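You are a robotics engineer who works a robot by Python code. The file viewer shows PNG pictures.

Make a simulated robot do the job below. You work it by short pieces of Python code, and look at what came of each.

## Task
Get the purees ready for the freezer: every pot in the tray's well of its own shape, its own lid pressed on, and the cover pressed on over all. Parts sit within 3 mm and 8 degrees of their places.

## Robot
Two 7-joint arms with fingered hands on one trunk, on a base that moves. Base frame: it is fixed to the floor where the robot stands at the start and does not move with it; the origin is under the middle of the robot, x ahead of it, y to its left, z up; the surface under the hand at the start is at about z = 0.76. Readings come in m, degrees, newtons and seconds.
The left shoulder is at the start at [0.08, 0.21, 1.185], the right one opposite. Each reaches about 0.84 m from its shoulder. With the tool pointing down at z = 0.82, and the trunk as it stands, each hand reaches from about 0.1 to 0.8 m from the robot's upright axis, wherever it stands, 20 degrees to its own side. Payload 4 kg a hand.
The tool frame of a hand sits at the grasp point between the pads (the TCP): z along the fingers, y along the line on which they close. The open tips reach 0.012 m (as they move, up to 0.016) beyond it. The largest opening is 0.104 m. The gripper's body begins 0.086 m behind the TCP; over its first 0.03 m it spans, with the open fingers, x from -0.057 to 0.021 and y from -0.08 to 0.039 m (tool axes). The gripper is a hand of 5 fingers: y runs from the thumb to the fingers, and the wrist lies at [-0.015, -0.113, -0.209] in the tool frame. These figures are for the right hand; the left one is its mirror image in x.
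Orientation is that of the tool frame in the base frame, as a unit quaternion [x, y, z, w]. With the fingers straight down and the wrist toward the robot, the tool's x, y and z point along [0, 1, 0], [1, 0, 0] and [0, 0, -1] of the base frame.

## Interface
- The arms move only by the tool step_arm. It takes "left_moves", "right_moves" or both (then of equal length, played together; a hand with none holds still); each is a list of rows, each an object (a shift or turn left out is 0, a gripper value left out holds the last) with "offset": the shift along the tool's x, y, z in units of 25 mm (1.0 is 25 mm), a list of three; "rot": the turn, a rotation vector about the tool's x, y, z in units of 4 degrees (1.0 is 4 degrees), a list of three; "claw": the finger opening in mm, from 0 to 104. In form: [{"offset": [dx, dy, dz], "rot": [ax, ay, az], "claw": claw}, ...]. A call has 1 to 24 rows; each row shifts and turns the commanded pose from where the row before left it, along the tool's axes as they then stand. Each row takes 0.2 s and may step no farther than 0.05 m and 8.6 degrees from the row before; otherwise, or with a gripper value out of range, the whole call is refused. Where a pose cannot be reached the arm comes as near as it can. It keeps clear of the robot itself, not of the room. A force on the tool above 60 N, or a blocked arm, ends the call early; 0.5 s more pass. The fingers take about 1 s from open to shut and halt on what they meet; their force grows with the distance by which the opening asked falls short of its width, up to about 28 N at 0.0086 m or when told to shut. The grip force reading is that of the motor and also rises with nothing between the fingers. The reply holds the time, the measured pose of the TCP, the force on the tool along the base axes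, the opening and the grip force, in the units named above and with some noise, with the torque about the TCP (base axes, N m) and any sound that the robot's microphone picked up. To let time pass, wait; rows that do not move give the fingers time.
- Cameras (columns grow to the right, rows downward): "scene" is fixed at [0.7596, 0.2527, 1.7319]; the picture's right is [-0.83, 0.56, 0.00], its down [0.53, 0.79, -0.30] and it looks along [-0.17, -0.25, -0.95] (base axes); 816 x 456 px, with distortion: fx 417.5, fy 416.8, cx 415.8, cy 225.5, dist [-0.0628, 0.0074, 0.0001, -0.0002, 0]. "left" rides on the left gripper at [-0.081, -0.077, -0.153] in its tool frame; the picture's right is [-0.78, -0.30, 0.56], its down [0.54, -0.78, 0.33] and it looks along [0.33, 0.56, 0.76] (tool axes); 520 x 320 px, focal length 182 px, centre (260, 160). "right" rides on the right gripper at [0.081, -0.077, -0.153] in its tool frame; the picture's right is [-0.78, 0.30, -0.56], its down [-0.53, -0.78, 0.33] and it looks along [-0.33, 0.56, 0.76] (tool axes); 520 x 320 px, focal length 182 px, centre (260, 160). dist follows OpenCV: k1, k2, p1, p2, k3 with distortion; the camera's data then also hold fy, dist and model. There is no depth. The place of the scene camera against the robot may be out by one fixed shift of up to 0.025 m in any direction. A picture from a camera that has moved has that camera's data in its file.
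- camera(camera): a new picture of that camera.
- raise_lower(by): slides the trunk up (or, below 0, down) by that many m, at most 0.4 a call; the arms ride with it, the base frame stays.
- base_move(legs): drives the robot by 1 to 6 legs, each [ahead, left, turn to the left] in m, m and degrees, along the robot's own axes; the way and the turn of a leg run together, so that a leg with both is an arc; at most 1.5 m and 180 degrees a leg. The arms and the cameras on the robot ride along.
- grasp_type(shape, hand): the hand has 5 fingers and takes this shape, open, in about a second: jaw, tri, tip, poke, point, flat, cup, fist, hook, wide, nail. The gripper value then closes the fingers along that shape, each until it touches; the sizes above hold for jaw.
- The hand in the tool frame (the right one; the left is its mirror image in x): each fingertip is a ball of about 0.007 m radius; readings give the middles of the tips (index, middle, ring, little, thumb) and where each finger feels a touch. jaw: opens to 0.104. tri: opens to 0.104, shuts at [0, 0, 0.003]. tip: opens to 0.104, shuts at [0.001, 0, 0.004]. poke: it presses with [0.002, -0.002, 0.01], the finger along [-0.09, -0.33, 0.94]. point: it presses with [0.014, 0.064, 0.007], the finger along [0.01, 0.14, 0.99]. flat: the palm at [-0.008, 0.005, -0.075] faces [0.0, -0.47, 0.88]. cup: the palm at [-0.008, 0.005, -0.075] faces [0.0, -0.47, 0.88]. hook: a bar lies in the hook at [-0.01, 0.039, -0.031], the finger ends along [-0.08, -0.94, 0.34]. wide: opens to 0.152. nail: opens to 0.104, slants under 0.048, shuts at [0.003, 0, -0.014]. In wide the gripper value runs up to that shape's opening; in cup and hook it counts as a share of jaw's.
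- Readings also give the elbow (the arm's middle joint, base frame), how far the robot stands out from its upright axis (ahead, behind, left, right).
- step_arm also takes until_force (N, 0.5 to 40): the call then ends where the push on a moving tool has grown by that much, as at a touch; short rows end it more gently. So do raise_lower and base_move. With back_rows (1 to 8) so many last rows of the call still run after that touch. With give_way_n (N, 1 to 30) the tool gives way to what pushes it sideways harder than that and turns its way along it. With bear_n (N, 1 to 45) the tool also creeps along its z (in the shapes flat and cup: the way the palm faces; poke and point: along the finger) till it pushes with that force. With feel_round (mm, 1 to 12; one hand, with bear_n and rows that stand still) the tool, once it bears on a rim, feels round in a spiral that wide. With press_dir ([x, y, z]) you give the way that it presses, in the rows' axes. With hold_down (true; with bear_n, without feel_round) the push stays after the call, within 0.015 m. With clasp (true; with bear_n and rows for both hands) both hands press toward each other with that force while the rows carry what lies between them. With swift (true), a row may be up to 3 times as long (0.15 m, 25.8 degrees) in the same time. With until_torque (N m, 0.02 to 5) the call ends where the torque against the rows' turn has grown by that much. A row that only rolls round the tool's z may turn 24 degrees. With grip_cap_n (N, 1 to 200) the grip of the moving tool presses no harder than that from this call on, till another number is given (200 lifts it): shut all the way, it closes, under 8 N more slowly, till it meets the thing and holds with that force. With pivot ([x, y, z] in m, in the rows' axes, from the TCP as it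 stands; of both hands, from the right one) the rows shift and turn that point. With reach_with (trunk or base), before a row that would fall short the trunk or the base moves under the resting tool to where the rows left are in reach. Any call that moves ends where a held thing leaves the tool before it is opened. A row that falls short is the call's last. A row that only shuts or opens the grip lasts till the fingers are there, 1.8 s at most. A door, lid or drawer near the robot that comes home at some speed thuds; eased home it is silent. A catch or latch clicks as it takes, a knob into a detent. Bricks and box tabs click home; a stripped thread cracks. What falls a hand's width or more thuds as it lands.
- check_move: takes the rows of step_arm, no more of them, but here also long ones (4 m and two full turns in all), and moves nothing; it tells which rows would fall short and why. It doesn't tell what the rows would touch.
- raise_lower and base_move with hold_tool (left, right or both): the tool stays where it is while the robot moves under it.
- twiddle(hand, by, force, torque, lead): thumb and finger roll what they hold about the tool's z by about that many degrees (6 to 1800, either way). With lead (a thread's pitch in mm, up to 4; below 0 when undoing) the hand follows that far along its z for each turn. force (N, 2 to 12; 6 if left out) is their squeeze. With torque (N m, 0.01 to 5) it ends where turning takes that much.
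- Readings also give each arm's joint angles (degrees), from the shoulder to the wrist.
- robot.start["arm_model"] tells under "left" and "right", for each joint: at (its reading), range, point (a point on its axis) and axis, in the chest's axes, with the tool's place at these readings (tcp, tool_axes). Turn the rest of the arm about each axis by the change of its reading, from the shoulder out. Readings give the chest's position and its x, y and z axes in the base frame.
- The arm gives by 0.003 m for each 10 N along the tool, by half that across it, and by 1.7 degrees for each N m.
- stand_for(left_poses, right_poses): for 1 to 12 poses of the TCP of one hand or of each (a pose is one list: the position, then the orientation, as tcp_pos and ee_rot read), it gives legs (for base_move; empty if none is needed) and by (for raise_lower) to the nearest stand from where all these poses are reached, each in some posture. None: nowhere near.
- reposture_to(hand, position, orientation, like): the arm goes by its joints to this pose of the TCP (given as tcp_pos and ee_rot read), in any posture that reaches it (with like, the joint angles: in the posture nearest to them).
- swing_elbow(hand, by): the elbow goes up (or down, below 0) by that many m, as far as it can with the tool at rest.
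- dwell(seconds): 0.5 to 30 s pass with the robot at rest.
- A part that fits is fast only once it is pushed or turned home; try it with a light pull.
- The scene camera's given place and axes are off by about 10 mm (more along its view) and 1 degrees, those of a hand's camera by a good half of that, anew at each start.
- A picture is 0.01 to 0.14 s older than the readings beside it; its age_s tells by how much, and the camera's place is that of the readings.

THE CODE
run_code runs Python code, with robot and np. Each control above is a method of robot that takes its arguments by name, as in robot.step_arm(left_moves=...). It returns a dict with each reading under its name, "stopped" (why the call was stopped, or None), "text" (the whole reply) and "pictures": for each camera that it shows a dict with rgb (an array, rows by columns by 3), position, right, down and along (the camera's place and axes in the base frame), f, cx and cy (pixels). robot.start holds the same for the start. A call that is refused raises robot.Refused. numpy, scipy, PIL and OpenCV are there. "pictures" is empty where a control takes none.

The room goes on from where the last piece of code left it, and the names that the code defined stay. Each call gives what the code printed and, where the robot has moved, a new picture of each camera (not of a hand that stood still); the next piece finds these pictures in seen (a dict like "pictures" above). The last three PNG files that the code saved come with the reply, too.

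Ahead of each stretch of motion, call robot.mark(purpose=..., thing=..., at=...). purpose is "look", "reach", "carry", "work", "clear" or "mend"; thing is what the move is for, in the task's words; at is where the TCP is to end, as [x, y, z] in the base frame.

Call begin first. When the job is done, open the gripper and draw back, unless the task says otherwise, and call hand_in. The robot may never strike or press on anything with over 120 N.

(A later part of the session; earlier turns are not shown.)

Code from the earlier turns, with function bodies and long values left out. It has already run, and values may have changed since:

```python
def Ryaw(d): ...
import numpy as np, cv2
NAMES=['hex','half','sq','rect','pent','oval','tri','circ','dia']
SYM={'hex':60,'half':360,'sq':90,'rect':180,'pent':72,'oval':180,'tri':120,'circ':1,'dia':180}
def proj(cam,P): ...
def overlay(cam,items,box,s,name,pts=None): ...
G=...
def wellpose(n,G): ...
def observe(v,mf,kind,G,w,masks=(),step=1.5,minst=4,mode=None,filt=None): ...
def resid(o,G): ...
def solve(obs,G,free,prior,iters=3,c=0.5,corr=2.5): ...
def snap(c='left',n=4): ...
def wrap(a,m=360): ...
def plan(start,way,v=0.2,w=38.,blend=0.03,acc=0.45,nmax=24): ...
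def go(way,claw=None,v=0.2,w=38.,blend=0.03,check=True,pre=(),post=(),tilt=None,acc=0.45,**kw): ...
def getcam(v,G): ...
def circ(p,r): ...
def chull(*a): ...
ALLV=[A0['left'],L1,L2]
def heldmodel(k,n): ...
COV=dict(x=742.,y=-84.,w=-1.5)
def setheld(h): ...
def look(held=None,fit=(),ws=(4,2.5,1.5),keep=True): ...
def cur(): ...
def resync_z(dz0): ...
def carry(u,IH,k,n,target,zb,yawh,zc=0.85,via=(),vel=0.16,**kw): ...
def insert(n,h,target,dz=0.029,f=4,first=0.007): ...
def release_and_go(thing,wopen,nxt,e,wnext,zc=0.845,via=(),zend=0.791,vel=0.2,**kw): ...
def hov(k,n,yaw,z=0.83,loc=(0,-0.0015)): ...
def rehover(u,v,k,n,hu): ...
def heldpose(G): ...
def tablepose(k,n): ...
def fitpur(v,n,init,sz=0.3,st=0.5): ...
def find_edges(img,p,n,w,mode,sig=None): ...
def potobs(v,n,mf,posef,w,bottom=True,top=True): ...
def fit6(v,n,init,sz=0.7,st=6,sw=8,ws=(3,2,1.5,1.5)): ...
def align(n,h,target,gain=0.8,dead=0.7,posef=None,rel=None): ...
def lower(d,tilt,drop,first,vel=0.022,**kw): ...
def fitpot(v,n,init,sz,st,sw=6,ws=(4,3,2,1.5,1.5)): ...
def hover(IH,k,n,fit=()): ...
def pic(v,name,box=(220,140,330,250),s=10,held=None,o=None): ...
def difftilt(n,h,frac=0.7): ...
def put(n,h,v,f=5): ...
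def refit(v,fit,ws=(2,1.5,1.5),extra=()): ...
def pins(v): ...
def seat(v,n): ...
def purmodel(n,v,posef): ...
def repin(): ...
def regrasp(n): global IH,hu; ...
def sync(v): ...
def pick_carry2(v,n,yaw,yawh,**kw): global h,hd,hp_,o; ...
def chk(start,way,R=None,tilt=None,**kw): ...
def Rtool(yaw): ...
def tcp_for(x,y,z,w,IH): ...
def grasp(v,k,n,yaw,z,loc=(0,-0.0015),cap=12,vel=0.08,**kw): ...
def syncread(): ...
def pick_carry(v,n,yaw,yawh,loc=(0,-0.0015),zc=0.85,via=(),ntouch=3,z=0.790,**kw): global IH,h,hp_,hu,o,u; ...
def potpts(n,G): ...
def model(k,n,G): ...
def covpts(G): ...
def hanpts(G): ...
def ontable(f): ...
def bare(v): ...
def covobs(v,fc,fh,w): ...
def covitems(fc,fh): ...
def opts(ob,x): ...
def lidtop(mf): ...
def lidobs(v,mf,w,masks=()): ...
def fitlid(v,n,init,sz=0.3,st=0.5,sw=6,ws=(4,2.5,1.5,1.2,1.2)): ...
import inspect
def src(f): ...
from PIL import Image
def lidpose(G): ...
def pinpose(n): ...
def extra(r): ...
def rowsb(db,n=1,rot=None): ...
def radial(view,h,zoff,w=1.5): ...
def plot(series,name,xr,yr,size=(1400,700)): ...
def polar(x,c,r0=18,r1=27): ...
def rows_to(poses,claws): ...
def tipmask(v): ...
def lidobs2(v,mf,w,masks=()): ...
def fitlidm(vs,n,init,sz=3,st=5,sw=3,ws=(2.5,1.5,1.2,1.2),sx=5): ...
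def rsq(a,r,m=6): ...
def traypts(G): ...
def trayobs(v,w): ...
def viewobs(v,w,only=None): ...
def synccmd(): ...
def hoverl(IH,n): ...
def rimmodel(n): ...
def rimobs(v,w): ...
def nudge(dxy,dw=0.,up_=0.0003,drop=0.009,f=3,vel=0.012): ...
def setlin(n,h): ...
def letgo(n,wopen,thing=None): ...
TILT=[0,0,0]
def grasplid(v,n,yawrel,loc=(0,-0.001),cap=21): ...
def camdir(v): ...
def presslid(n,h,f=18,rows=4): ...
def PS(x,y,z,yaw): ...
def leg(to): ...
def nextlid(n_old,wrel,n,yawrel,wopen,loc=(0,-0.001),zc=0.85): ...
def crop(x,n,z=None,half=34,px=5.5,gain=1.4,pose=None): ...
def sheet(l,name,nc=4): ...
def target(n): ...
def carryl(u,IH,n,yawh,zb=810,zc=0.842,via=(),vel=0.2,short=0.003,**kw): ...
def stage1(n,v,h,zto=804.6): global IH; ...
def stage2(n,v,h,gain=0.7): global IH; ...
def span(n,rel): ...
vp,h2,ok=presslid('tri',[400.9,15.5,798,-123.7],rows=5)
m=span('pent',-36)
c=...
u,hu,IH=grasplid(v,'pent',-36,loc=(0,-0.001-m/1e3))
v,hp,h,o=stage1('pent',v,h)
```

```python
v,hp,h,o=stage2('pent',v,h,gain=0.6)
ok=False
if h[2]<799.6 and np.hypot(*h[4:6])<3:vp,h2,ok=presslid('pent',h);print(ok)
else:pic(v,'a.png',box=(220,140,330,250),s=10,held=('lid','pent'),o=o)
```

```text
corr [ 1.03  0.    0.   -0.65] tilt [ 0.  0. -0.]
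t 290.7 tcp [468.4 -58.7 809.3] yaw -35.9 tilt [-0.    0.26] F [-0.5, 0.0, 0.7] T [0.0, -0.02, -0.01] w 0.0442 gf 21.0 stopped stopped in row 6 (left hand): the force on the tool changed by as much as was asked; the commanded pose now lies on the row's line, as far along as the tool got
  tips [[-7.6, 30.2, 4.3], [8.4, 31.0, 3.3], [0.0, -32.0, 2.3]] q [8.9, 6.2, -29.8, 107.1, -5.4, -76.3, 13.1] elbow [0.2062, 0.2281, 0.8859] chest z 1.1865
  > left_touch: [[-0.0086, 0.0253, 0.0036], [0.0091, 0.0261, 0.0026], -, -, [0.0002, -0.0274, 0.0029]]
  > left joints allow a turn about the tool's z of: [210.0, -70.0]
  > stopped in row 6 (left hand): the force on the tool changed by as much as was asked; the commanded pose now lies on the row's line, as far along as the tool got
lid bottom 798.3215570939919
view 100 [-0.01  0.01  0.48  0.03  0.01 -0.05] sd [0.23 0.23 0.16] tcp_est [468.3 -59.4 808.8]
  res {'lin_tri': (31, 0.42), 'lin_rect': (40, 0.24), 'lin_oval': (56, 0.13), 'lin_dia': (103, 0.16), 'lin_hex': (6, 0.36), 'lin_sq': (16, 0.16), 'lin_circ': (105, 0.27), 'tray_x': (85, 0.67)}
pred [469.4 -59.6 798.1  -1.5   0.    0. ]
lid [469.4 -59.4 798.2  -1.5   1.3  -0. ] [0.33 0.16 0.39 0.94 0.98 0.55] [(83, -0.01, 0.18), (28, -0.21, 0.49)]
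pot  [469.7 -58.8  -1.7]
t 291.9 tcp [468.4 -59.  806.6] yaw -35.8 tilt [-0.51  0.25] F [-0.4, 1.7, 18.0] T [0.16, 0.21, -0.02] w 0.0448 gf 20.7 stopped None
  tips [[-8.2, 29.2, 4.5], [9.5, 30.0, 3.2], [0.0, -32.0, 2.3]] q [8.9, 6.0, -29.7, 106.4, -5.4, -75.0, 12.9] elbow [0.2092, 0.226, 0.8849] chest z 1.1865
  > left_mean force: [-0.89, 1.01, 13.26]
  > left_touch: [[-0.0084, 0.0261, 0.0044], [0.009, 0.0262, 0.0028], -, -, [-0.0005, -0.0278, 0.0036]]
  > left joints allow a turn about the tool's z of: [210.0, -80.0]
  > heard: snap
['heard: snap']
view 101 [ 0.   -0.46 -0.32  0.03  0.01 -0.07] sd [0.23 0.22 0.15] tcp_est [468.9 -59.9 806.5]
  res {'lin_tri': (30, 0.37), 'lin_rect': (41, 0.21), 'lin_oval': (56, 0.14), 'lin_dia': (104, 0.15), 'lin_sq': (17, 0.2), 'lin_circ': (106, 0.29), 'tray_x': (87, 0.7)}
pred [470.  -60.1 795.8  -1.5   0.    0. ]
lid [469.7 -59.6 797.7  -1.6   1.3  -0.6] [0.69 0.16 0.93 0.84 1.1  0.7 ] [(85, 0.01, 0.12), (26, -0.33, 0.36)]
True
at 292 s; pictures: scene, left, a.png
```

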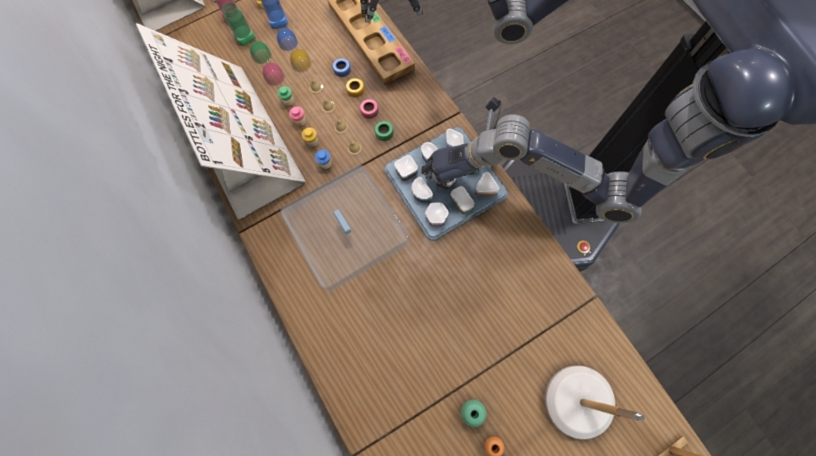

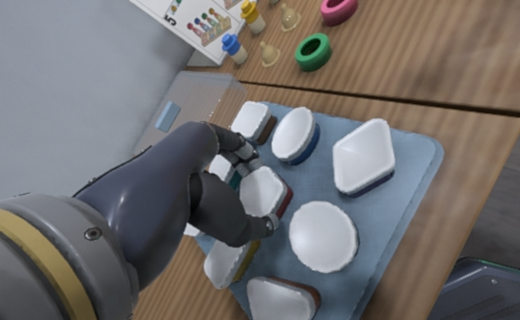

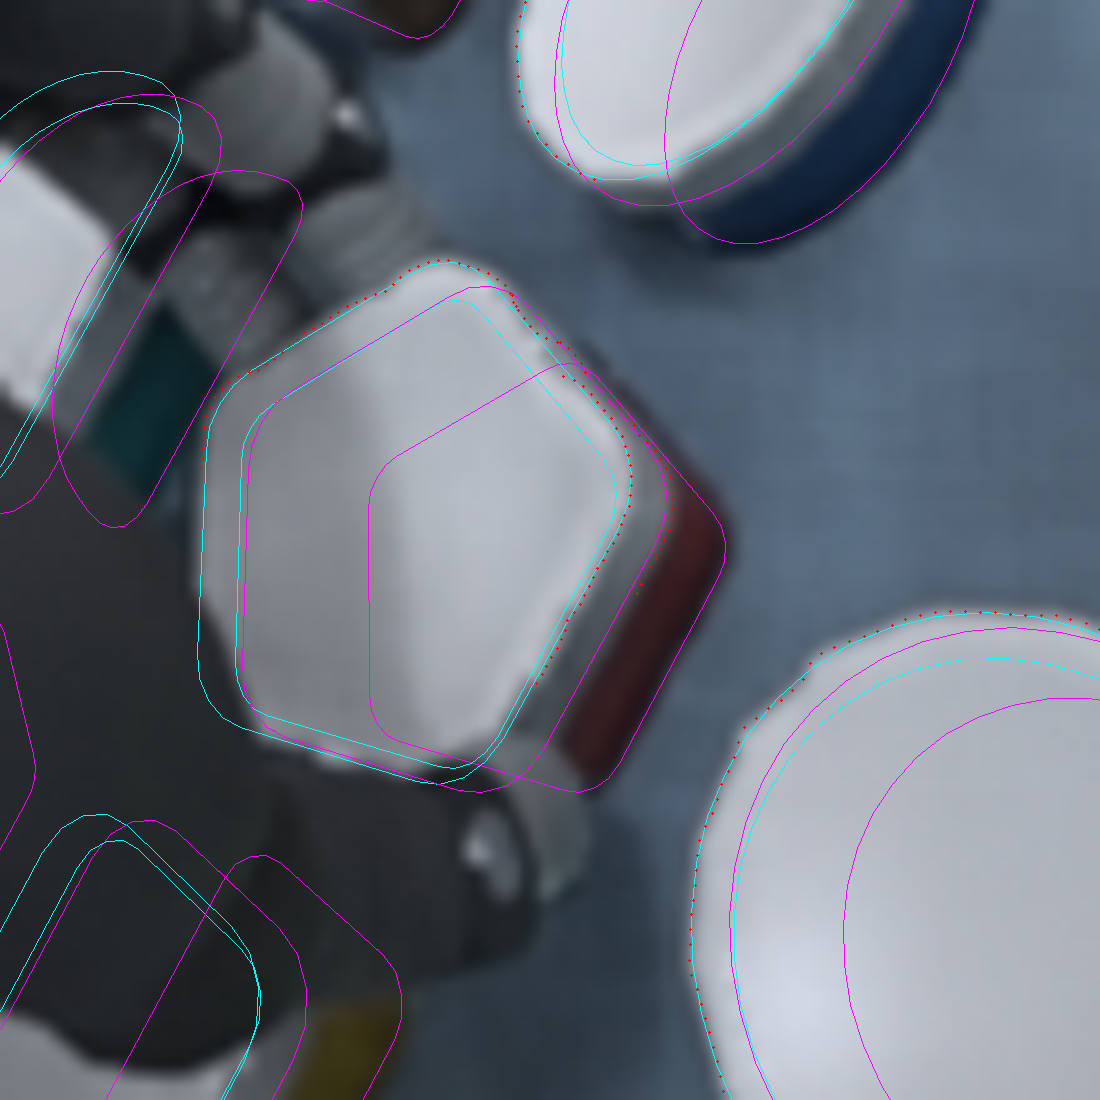

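```python
setlin('pent',[469.6,-59.4,0,-1.6])
byid={x['id']:x for x in ALLV if 'id' in x and x['name']=='left'}
def checklid(n,ids):
    init=[G[f'lin_{n}_x'],G[f'lin_{n}_y'],G['zt']+G['zl'],G[f'lin_{n}_w'],0,0];setheld(init)
    pr={'h_x':(init[0],3),'h_y':(init[1],3),'h_z':(init[2],4),'h_w':(init[3],0.1 if n=='circ' else 4),'h_a':(0,6),'h_b':(0,6)}
    for w in (2,1.5,1.2):
        ob=[]
        for i in ids:
            x=byid[i];cam=getcam(x,G);P=model('lin',n,G)
            if ('lin',n) not in x['state'] or np.min((P-cam['position'])@cam['along'])<0.03:continue
            d=np.linalg.norm(P.mean(0)-cam['position'])
            occ=[chull(proj(cam,model(*k,G))) for k in x['state'] if k[0] in('lin','pin') and k[1]!=n and np.min((model(*k,G)-cam['position'])@cam['along'])>0.03 and np.linalg.norm(model(*k,G).mean(0)-cam['position'])<d]
            ob+=lidobs(x,heldmodel('lid',n),w,occ)
        s=solve(ob,G,list(pr),pr,c=.4)
    print(n,len(ob),'views; bottom over table %.1f±%.1f'%(G['h_z']-G['zt'],s['h_z']),'tilt %.1f %.1f ±%.1f'%(G['h_a'],G['h_b'],max(s['h_a'],s['h_b'])),'off well',np.round(np.array([G['h_x'],G['h_y'],wrap(G['h_w']-wellpose(n,G)[2],SYM[n])])-np.r_[wellpose(n,G)[:2],0],1))
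for n in NAMES[:]:
    if n!='pent':checklid(n,[55,58,62,65,72,76,78,82,84,87,90,96,98,99,101])
```

```text
hex 11 views; bottom over table 36.6±0.1 tilt 0.2 -0.2 ±0.3 off well [ 0.5 -0.  -0. ]
half 4 views; bottom over table 36.3±0.3 tilt 0.4 -0.4 ±0.6 off well [0.6 0.  0.5]
sq 9 views; bottom over table 36.9±0.1 tilt 0.3 -0.6 ±0.2 off well [-0.9  0.3 -0.2]
rect 4 views; bottom over table 36.8±0.2 tilt -0.2 -0.1 ±0.5 off well [-0.1  0.5  0.6]
oval 9 views; bottom over table 36.6±0.1 tilt -0.3 0.2 ±0.2 off well [-0.1  0.1  1.4]
tri 4 views; bottom over table 36.8±0.2 tilt -0.5 0.6 ±0.5 off well [ 0.6 -0.  -1.9]
circ 12 views; bottom over table 36.3±0.1 tilt 0.1 -0.4 ±0.2 off well [-0.3  0.1  0.2]
dia 10 views; bottom over table 36.5±0.1 tilt 0.6 -0.6 ±0.3 off well [ 0.3 -0.  -0.3]
at 292 s; pictures: none, as the robot has not moved
```

```python
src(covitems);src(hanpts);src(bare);print(COV,{k:round(float(G[k]),2) for k in G if k.startswith(('cov','han'))})
sc=snap('scene');overlay(getcam(sc,G),covitems(ontable(covpts),ontable(hanpts)) if len(inspect.signature(covitems).parameters)==2 else covitems(),(270,150,420,300),7,'a.png')
x=byid[58];overlay(getcam(x,G),covitems(ontable(covpts),ontable(hanpts)) if len(inspect.signature(covitems).parameters)==2 else covitems(),(150,20,330,190),6,'b.png')
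```

```text
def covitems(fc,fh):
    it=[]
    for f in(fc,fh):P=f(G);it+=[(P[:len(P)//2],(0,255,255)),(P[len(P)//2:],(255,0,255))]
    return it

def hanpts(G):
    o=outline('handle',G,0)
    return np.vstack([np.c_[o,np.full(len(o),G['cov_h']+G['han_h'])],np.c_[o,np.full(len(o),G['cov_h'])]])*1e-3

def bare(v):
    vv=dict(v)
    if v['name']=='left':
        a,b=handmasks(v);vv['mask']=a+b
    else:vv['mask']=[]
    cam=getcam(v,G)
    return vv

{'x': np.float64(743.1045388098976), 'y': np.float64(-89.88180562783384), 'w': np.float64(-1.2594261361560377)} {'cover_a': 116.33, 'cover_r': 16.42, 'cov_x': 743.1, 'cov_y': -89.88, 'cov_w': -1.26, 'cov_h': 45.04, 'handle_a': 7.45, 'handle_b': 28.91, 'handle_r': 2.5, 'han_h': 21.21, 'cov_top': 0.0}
at 292 s; pictures: a.png, b.png
```

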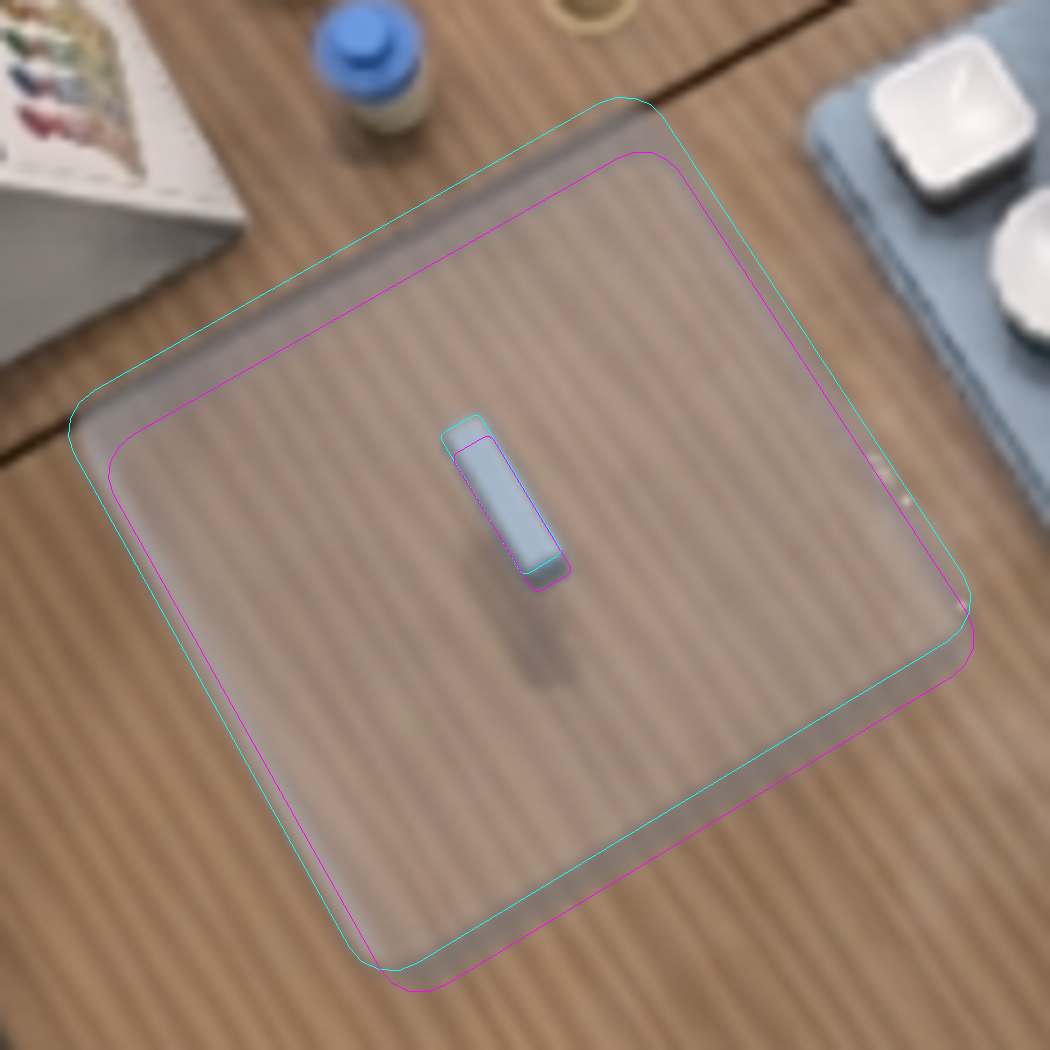

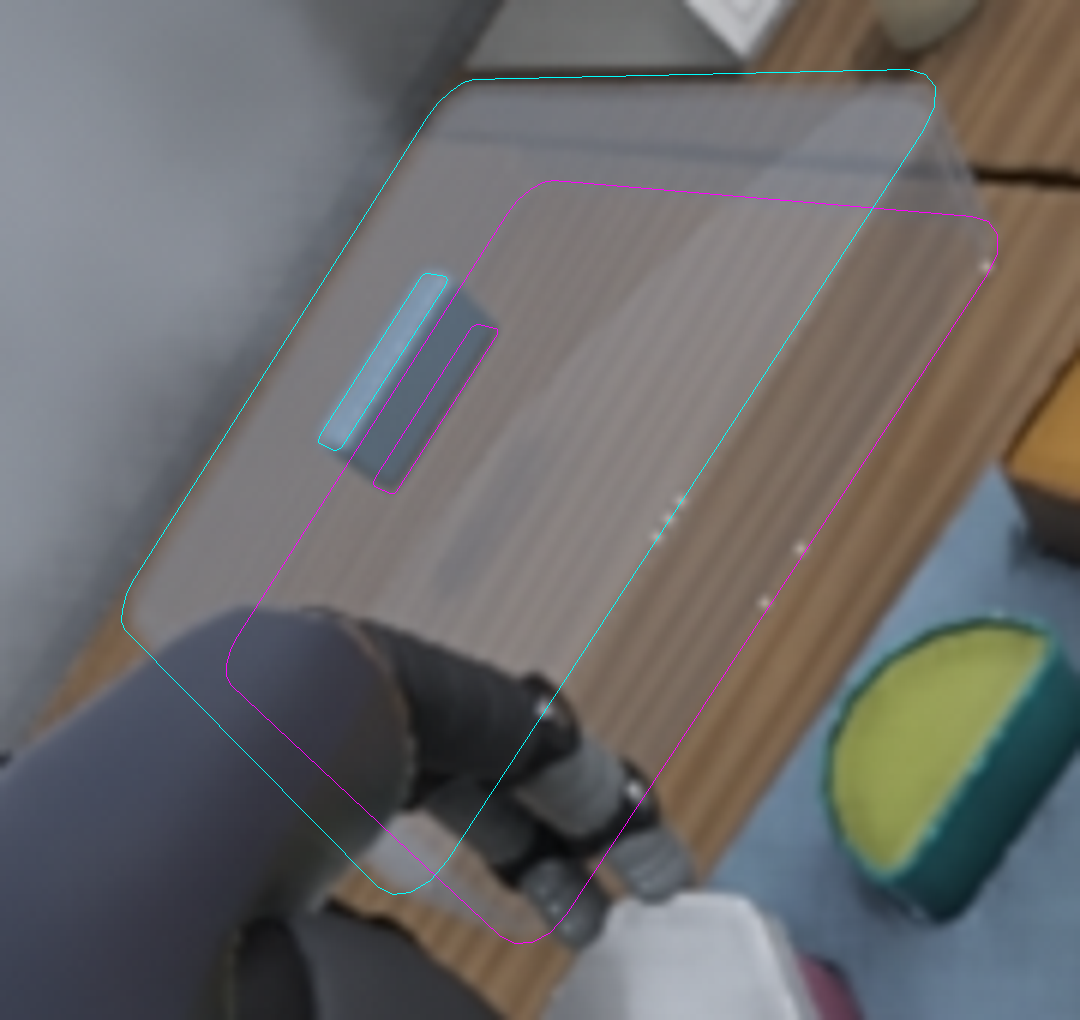

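```python
def nomask(x):
    y=dict(x);return y
def covobs2(x,fc,fh,w,occ=()):
    vv=bare(x) if x['name']=='left' else dict(x,mask=[]);vv['mask']=list(vv['mask'])+list(occ);ob=[]
    o=observe(vv,fh,'han',G,w,mode=np.array([1.,0.1,-1.]),minst=2.5)
    if o:o['sig']=0.5;o['key']=('han',x.get('id'));ob.append(o)
    o=observe(vv,fc,'cov',G,w,mode=np.array([1.,0.,-1.]),minst=2.5,step=3,filt=lambda ci,co:(co[:,0]>1.25*co[:,2])&(co[:,0]<2.3*co[:,2])&(ci[:,0]>0.95*ci[:,2]))
    if o:o['sig']=0.5;o['key']=('cov',x.get('id'));ob.append(o)
    return ob
def occl(x):
    cam=getcam(x,G);out=[]
    for k in x.get('state',()):
        if k[0]=='well':continue
        P=model(*k,G)
        if np.min((P-cam['position'])@cam['along'])>0.03:
            uv=proj(cam,P)
            if np.abs(uv).max()<2000:out.append(chull(*[uv+d for d in circ((0,0),2)]))
    return out
CP=['cov_x','cov_y','cov_w','cov_h','cover_a','cover_r','cov_top','handle_a','handle_b','han_h']
PRc={'cov_x':(743,5),'cov_y':(-90,5),'cov_w':(-1.3,3),'cov_h':(44,4),'cover_a':(116.3,2),'cover_r':(16,3),'cov_top':(0.5,1.5),'handle_a':(7.5,1),'handle_b':(29,2),'han_h':(21,3)}
for k in('bias_left_han','bias_left_cov','bias_scene_han','bias_scene_cov'):G.setdefault(k,0.)
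CV=[byid[i] for i in (48,49,56,57,58,62,65,72,76,77,78,82,84,88,96,98)]
fc,fh=ontable(covpts),ontable(hanpts)
for w in(3,2,1.5):
    ob=sum([covobs2(x,fc,fh,w,occl(x)) for x in CV],[])+covobs2(sc,fc,fh,w);s=solve(ob,G,CP,PRc,c=0.6)
print({k:(round(float(G[k]),2),round(s[k],2)) for k in CP})
print([(o['key'],len(o['q']),round(float(np.median(resid(o,G))),2)) for o in ob])
for i,(k,box,s_) in enumerate(((78,(170,0,360,190),6),(57,(250,40,520,320),4),(84,(180,0,380,140),6))):
    x=byid[k];overlay(getcam(x,G),covitems(fc,fh),box,s_,'abc'[i]+'.png',np.vstack([o['q'] for o in ob if o['key'][1]==k] or [np.zeros((1,2))]))
```

```text
{'cov_x': (743.36, 0.16), 'cov_y': (-90.66, 0.11), 'cov_w': (-1.25, 0.09), 'cov_h': (44.66, 0.24), 'cover_a': (116.91, 0.16), 'cover_r': (16.35, 0.83), 'cov_top': (2.73, 0.32), 'handle_a': (7.48, 0.21), 'handle_b': (28.84, 0.13), 'han_h': (22.06, 0.31)}
[(('han', 56), 88, 0.09), (('han', 57), 45, -0.44), (('han', 58), 65, 0.05), (('cov', 58), 57, 0.26), (('cov', 62), 29, 0.23), (('han', 65), 58, 0.1), (('cov', 65), 61, 0.1), (('han', 72), 60, 0.01), (('cov', 72), 91, 0.58), (('han', 76), 56, -0.05), (('cov', 76), 44, 0.04), (('han', 77), 60, 0.18), (('cov', 77), 34, 0.06), (('han', 78), 71, 0.13), (('cov', 78), 95, 0.56), (('han', 82), 48, 0.03), (('cov', 82), 8, 0.12), (('han', 84), 70, 0.15), (('cov', 84), 87, -0.05), (('cov', 88), 63, -0.47), (('han', 96), 42, 0.0), (('cov', 96), 25, -0.15), (('han', 98), 43, -0.04), (('cov', 98), 20, -0.09), (('han', None), 43, -0.13), (('cov', None), 125, 0.04)]
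at 292 s; pictures: a.png, b.png, c.png
```

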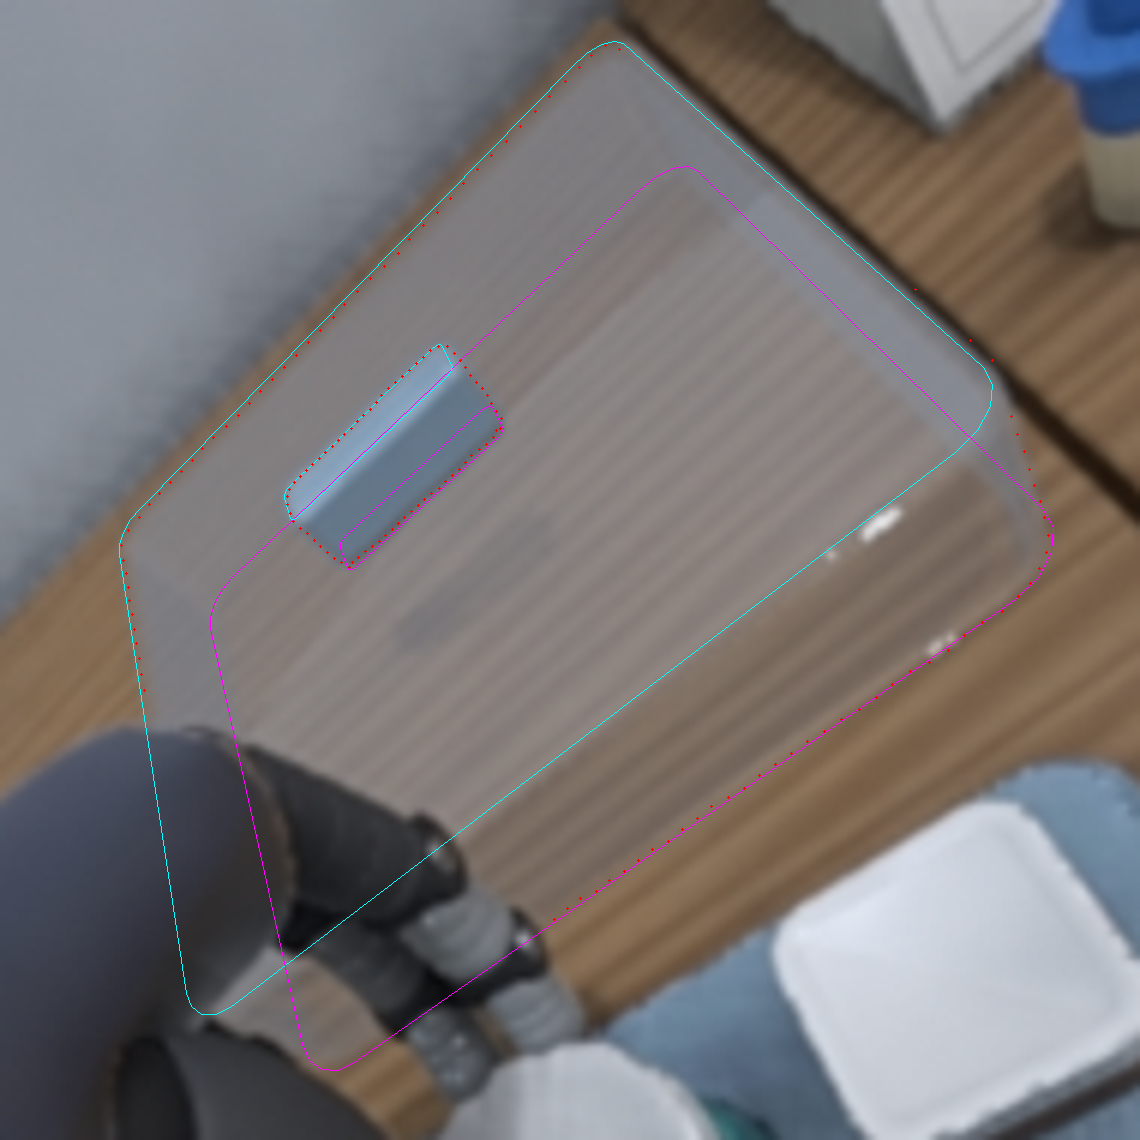

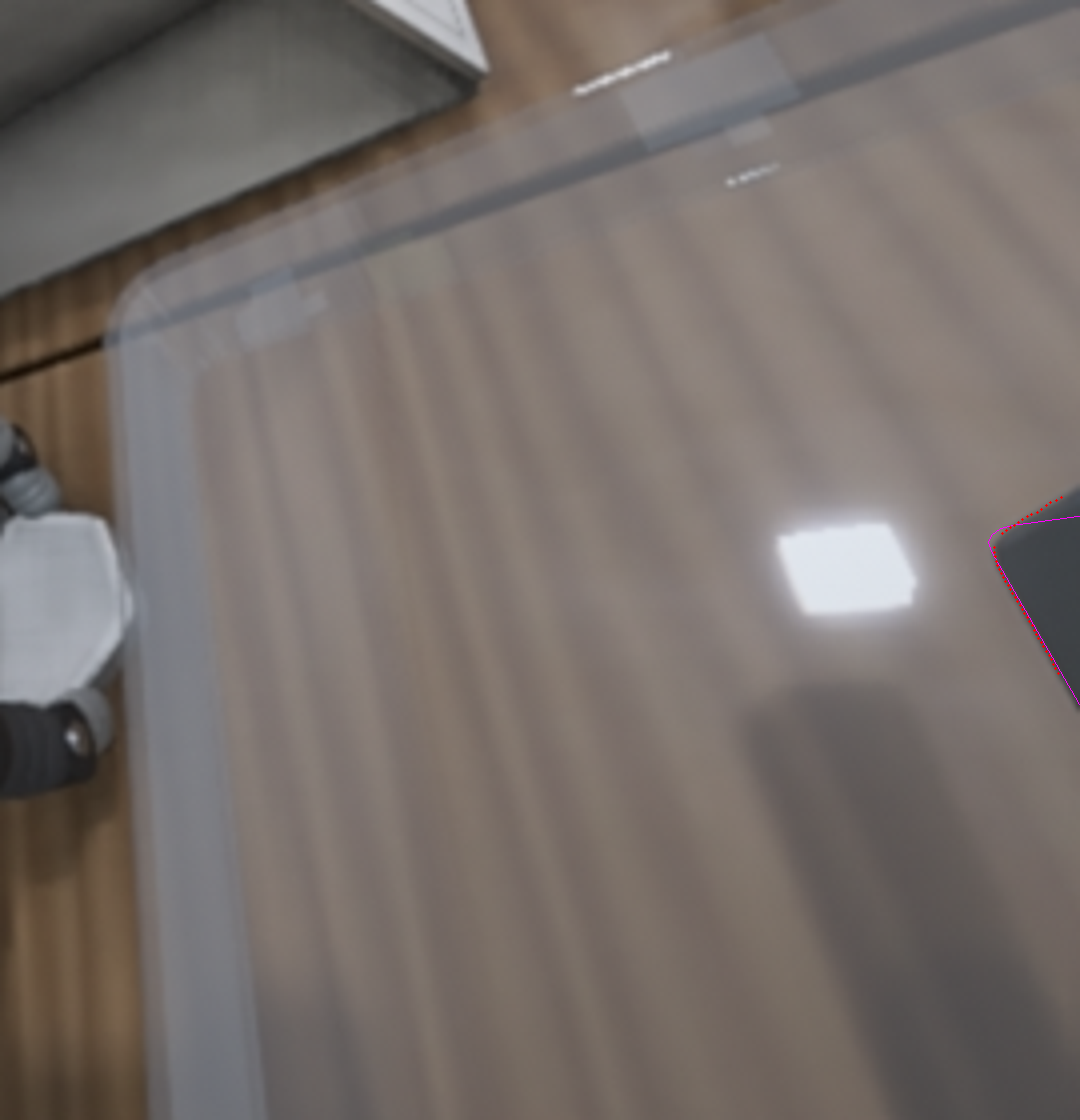

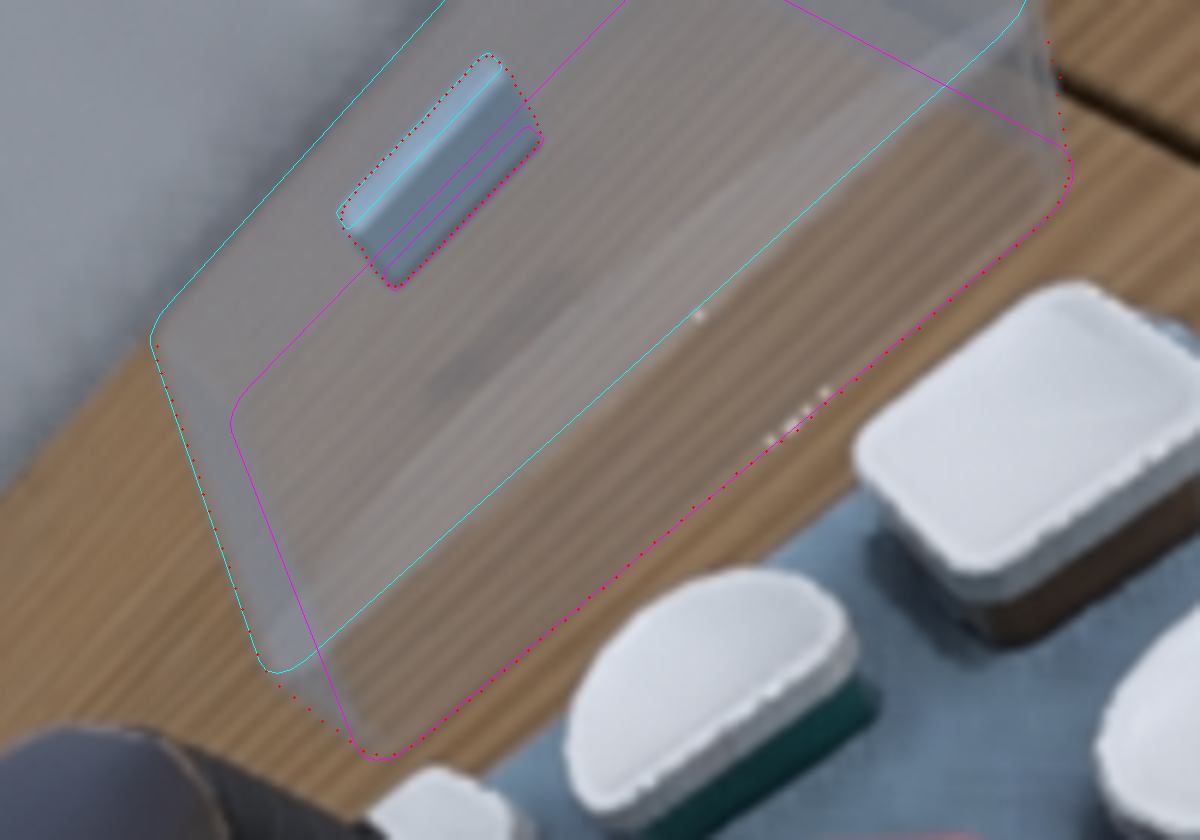

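```python
letgo('pent',58);s=cur()
e=np.array([G['cov_x']/1e3+0.001,G['cov_y']/1e3,0.845,G['cov_w']])
robot.mark(purpose='reach',thing='cover',at=[float(e[0]),float(e[1]),0.818])
way=[s+[0,0,0.028,0],[0.53,-0.067,0.858,-27],[0.69,-0.085,0.866,-5],[e[0],e[1],0.858,e[3]],e]
Q=plan(s,way,v=0.2,w=38.,blend=0.025,acc=0.45);N=len(Q)
r=go(way,claw=[58 if Q[k][2]<0.83 and k<N//2 else 30 for k in range(N)],v=0.2,blend=0.025,tilt=TILT)
v=look(keep=False)
for w in(3,2):
    ob=covobs2(v,fc,fh,w)
print([(o['key'],len(o['q']),round(float(np.median(resid(o,G))),2)) for o in ob])
overlay(getcam(v,G),covitems(fc,fh),(120,0,520,320),3.5,'a.png',np.vstack([o['q'] for o in ob]))
overlay(getcam(v,G),covitems(fc,fh),(220,140,330,250),10,'b.png',np.vstack([o['q'] for o in ob]))
```

```text
cmd [467.8 -58.2 798.1] was [466.6 -58.4 810.1]
t 292.7 tcp [466.8 -59.  807.5] yaw -35.9 tilt [0.05 0.15] F [-0.6, 0.3, -0.9] T [0.0, -0.02, 0.01] w 0.0539 gf 0.1 stopped None
  tips [[-8.7, 33.3, 4.1], [9.7, 33.8, 3.7], [0.1, -35.6, 1.8]] q [8.8, 6.1, -29.7, 106.7, -5.5, -75.8, 13.1] elbow [0.2092, 0.226, 0.8849] chest z 1.1861
  > left joints allow a turn about the tool's z of: [210.0, -190.0]
[]
t 295.5 tcp [745.8 -90.5 846.6] yaw -1.1 tilt [-0.08 -0.08] F [-0.6, 0.6, 0.3] T [-0.03, -0.03, 0.01] w 0.0282 gf 0.1 stopped None
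  tips [[-8.1, 22.1, 4.0], [8.9, 22.2, 4.5], [-0.1, -22.2, 3.3]] q [0.8, 55.5, -18.4, 43.4, -8.6, -68.1, 41.6] elbow [0.4046, 0.1216, 1.0002] chest z 1.1863
  > left joints allow a turn about the tool's z of: [80.0, -30.0]
  reading-cmd [1.4 0.2 1.6] rows 11
view 102 [ 0.26 -0.39  0.14  0.    0.    0.  ] sd [0.8 0.8 0.8] tcp_est [746.  -90.4 846.8]
  res {}
[(('han', 102), 57, 0.35), (('cov', 102), 150, -1.66)]
Traceback (most recent call last):
  File "code130", line 11, in <module>
    overlay(getcam(v,G),covitems(fc,fh),(120,0,520,320),3.5,'a.png',np.vstack([o['q'] for o in ob]))
    ~~~~~~~^^^^^^^^^^^^^^^^^^^^^^^^^^^^^^^^^^^^^^^^^^^^^^^^^^^^^^^^^^^^^^^^^^^^^^^^^^^^^^^^^^^^^^^^^
TypeError: 'float' object cannot be interpreted as an integer
at 296 s; pictures: scene, left
```

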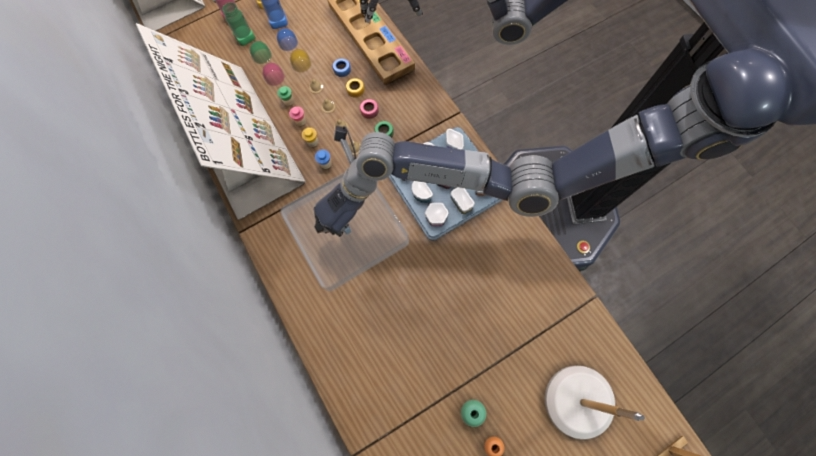

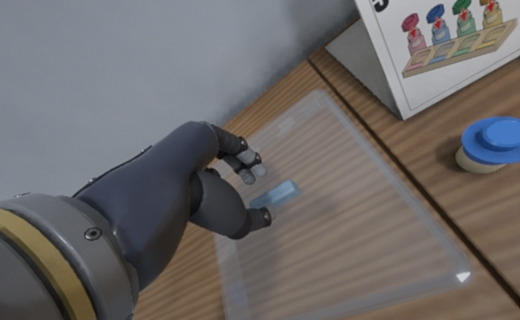

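```python
overlay(getcam(v,G),covitems(fc,fh),(190,70,500,320),5,'a.png',np.vstack([o['q'] for o in ob]))
overlay(getcam(v,G),covitems(fc,fh),(220,140,330,250),10,'b.png',np.vstack([o['q'] for o in ob]))
im=v['rgb'][70:320,190:500].astype(float);im=np.clip((im-60)*2.4,0,255).astype(np.uint8);Image.fromarray(im).resize((1550,1250),Image.BICUBIC).save('c.png')
```

```text
at 296 s; pictures: a.png, b.png, c.png
```

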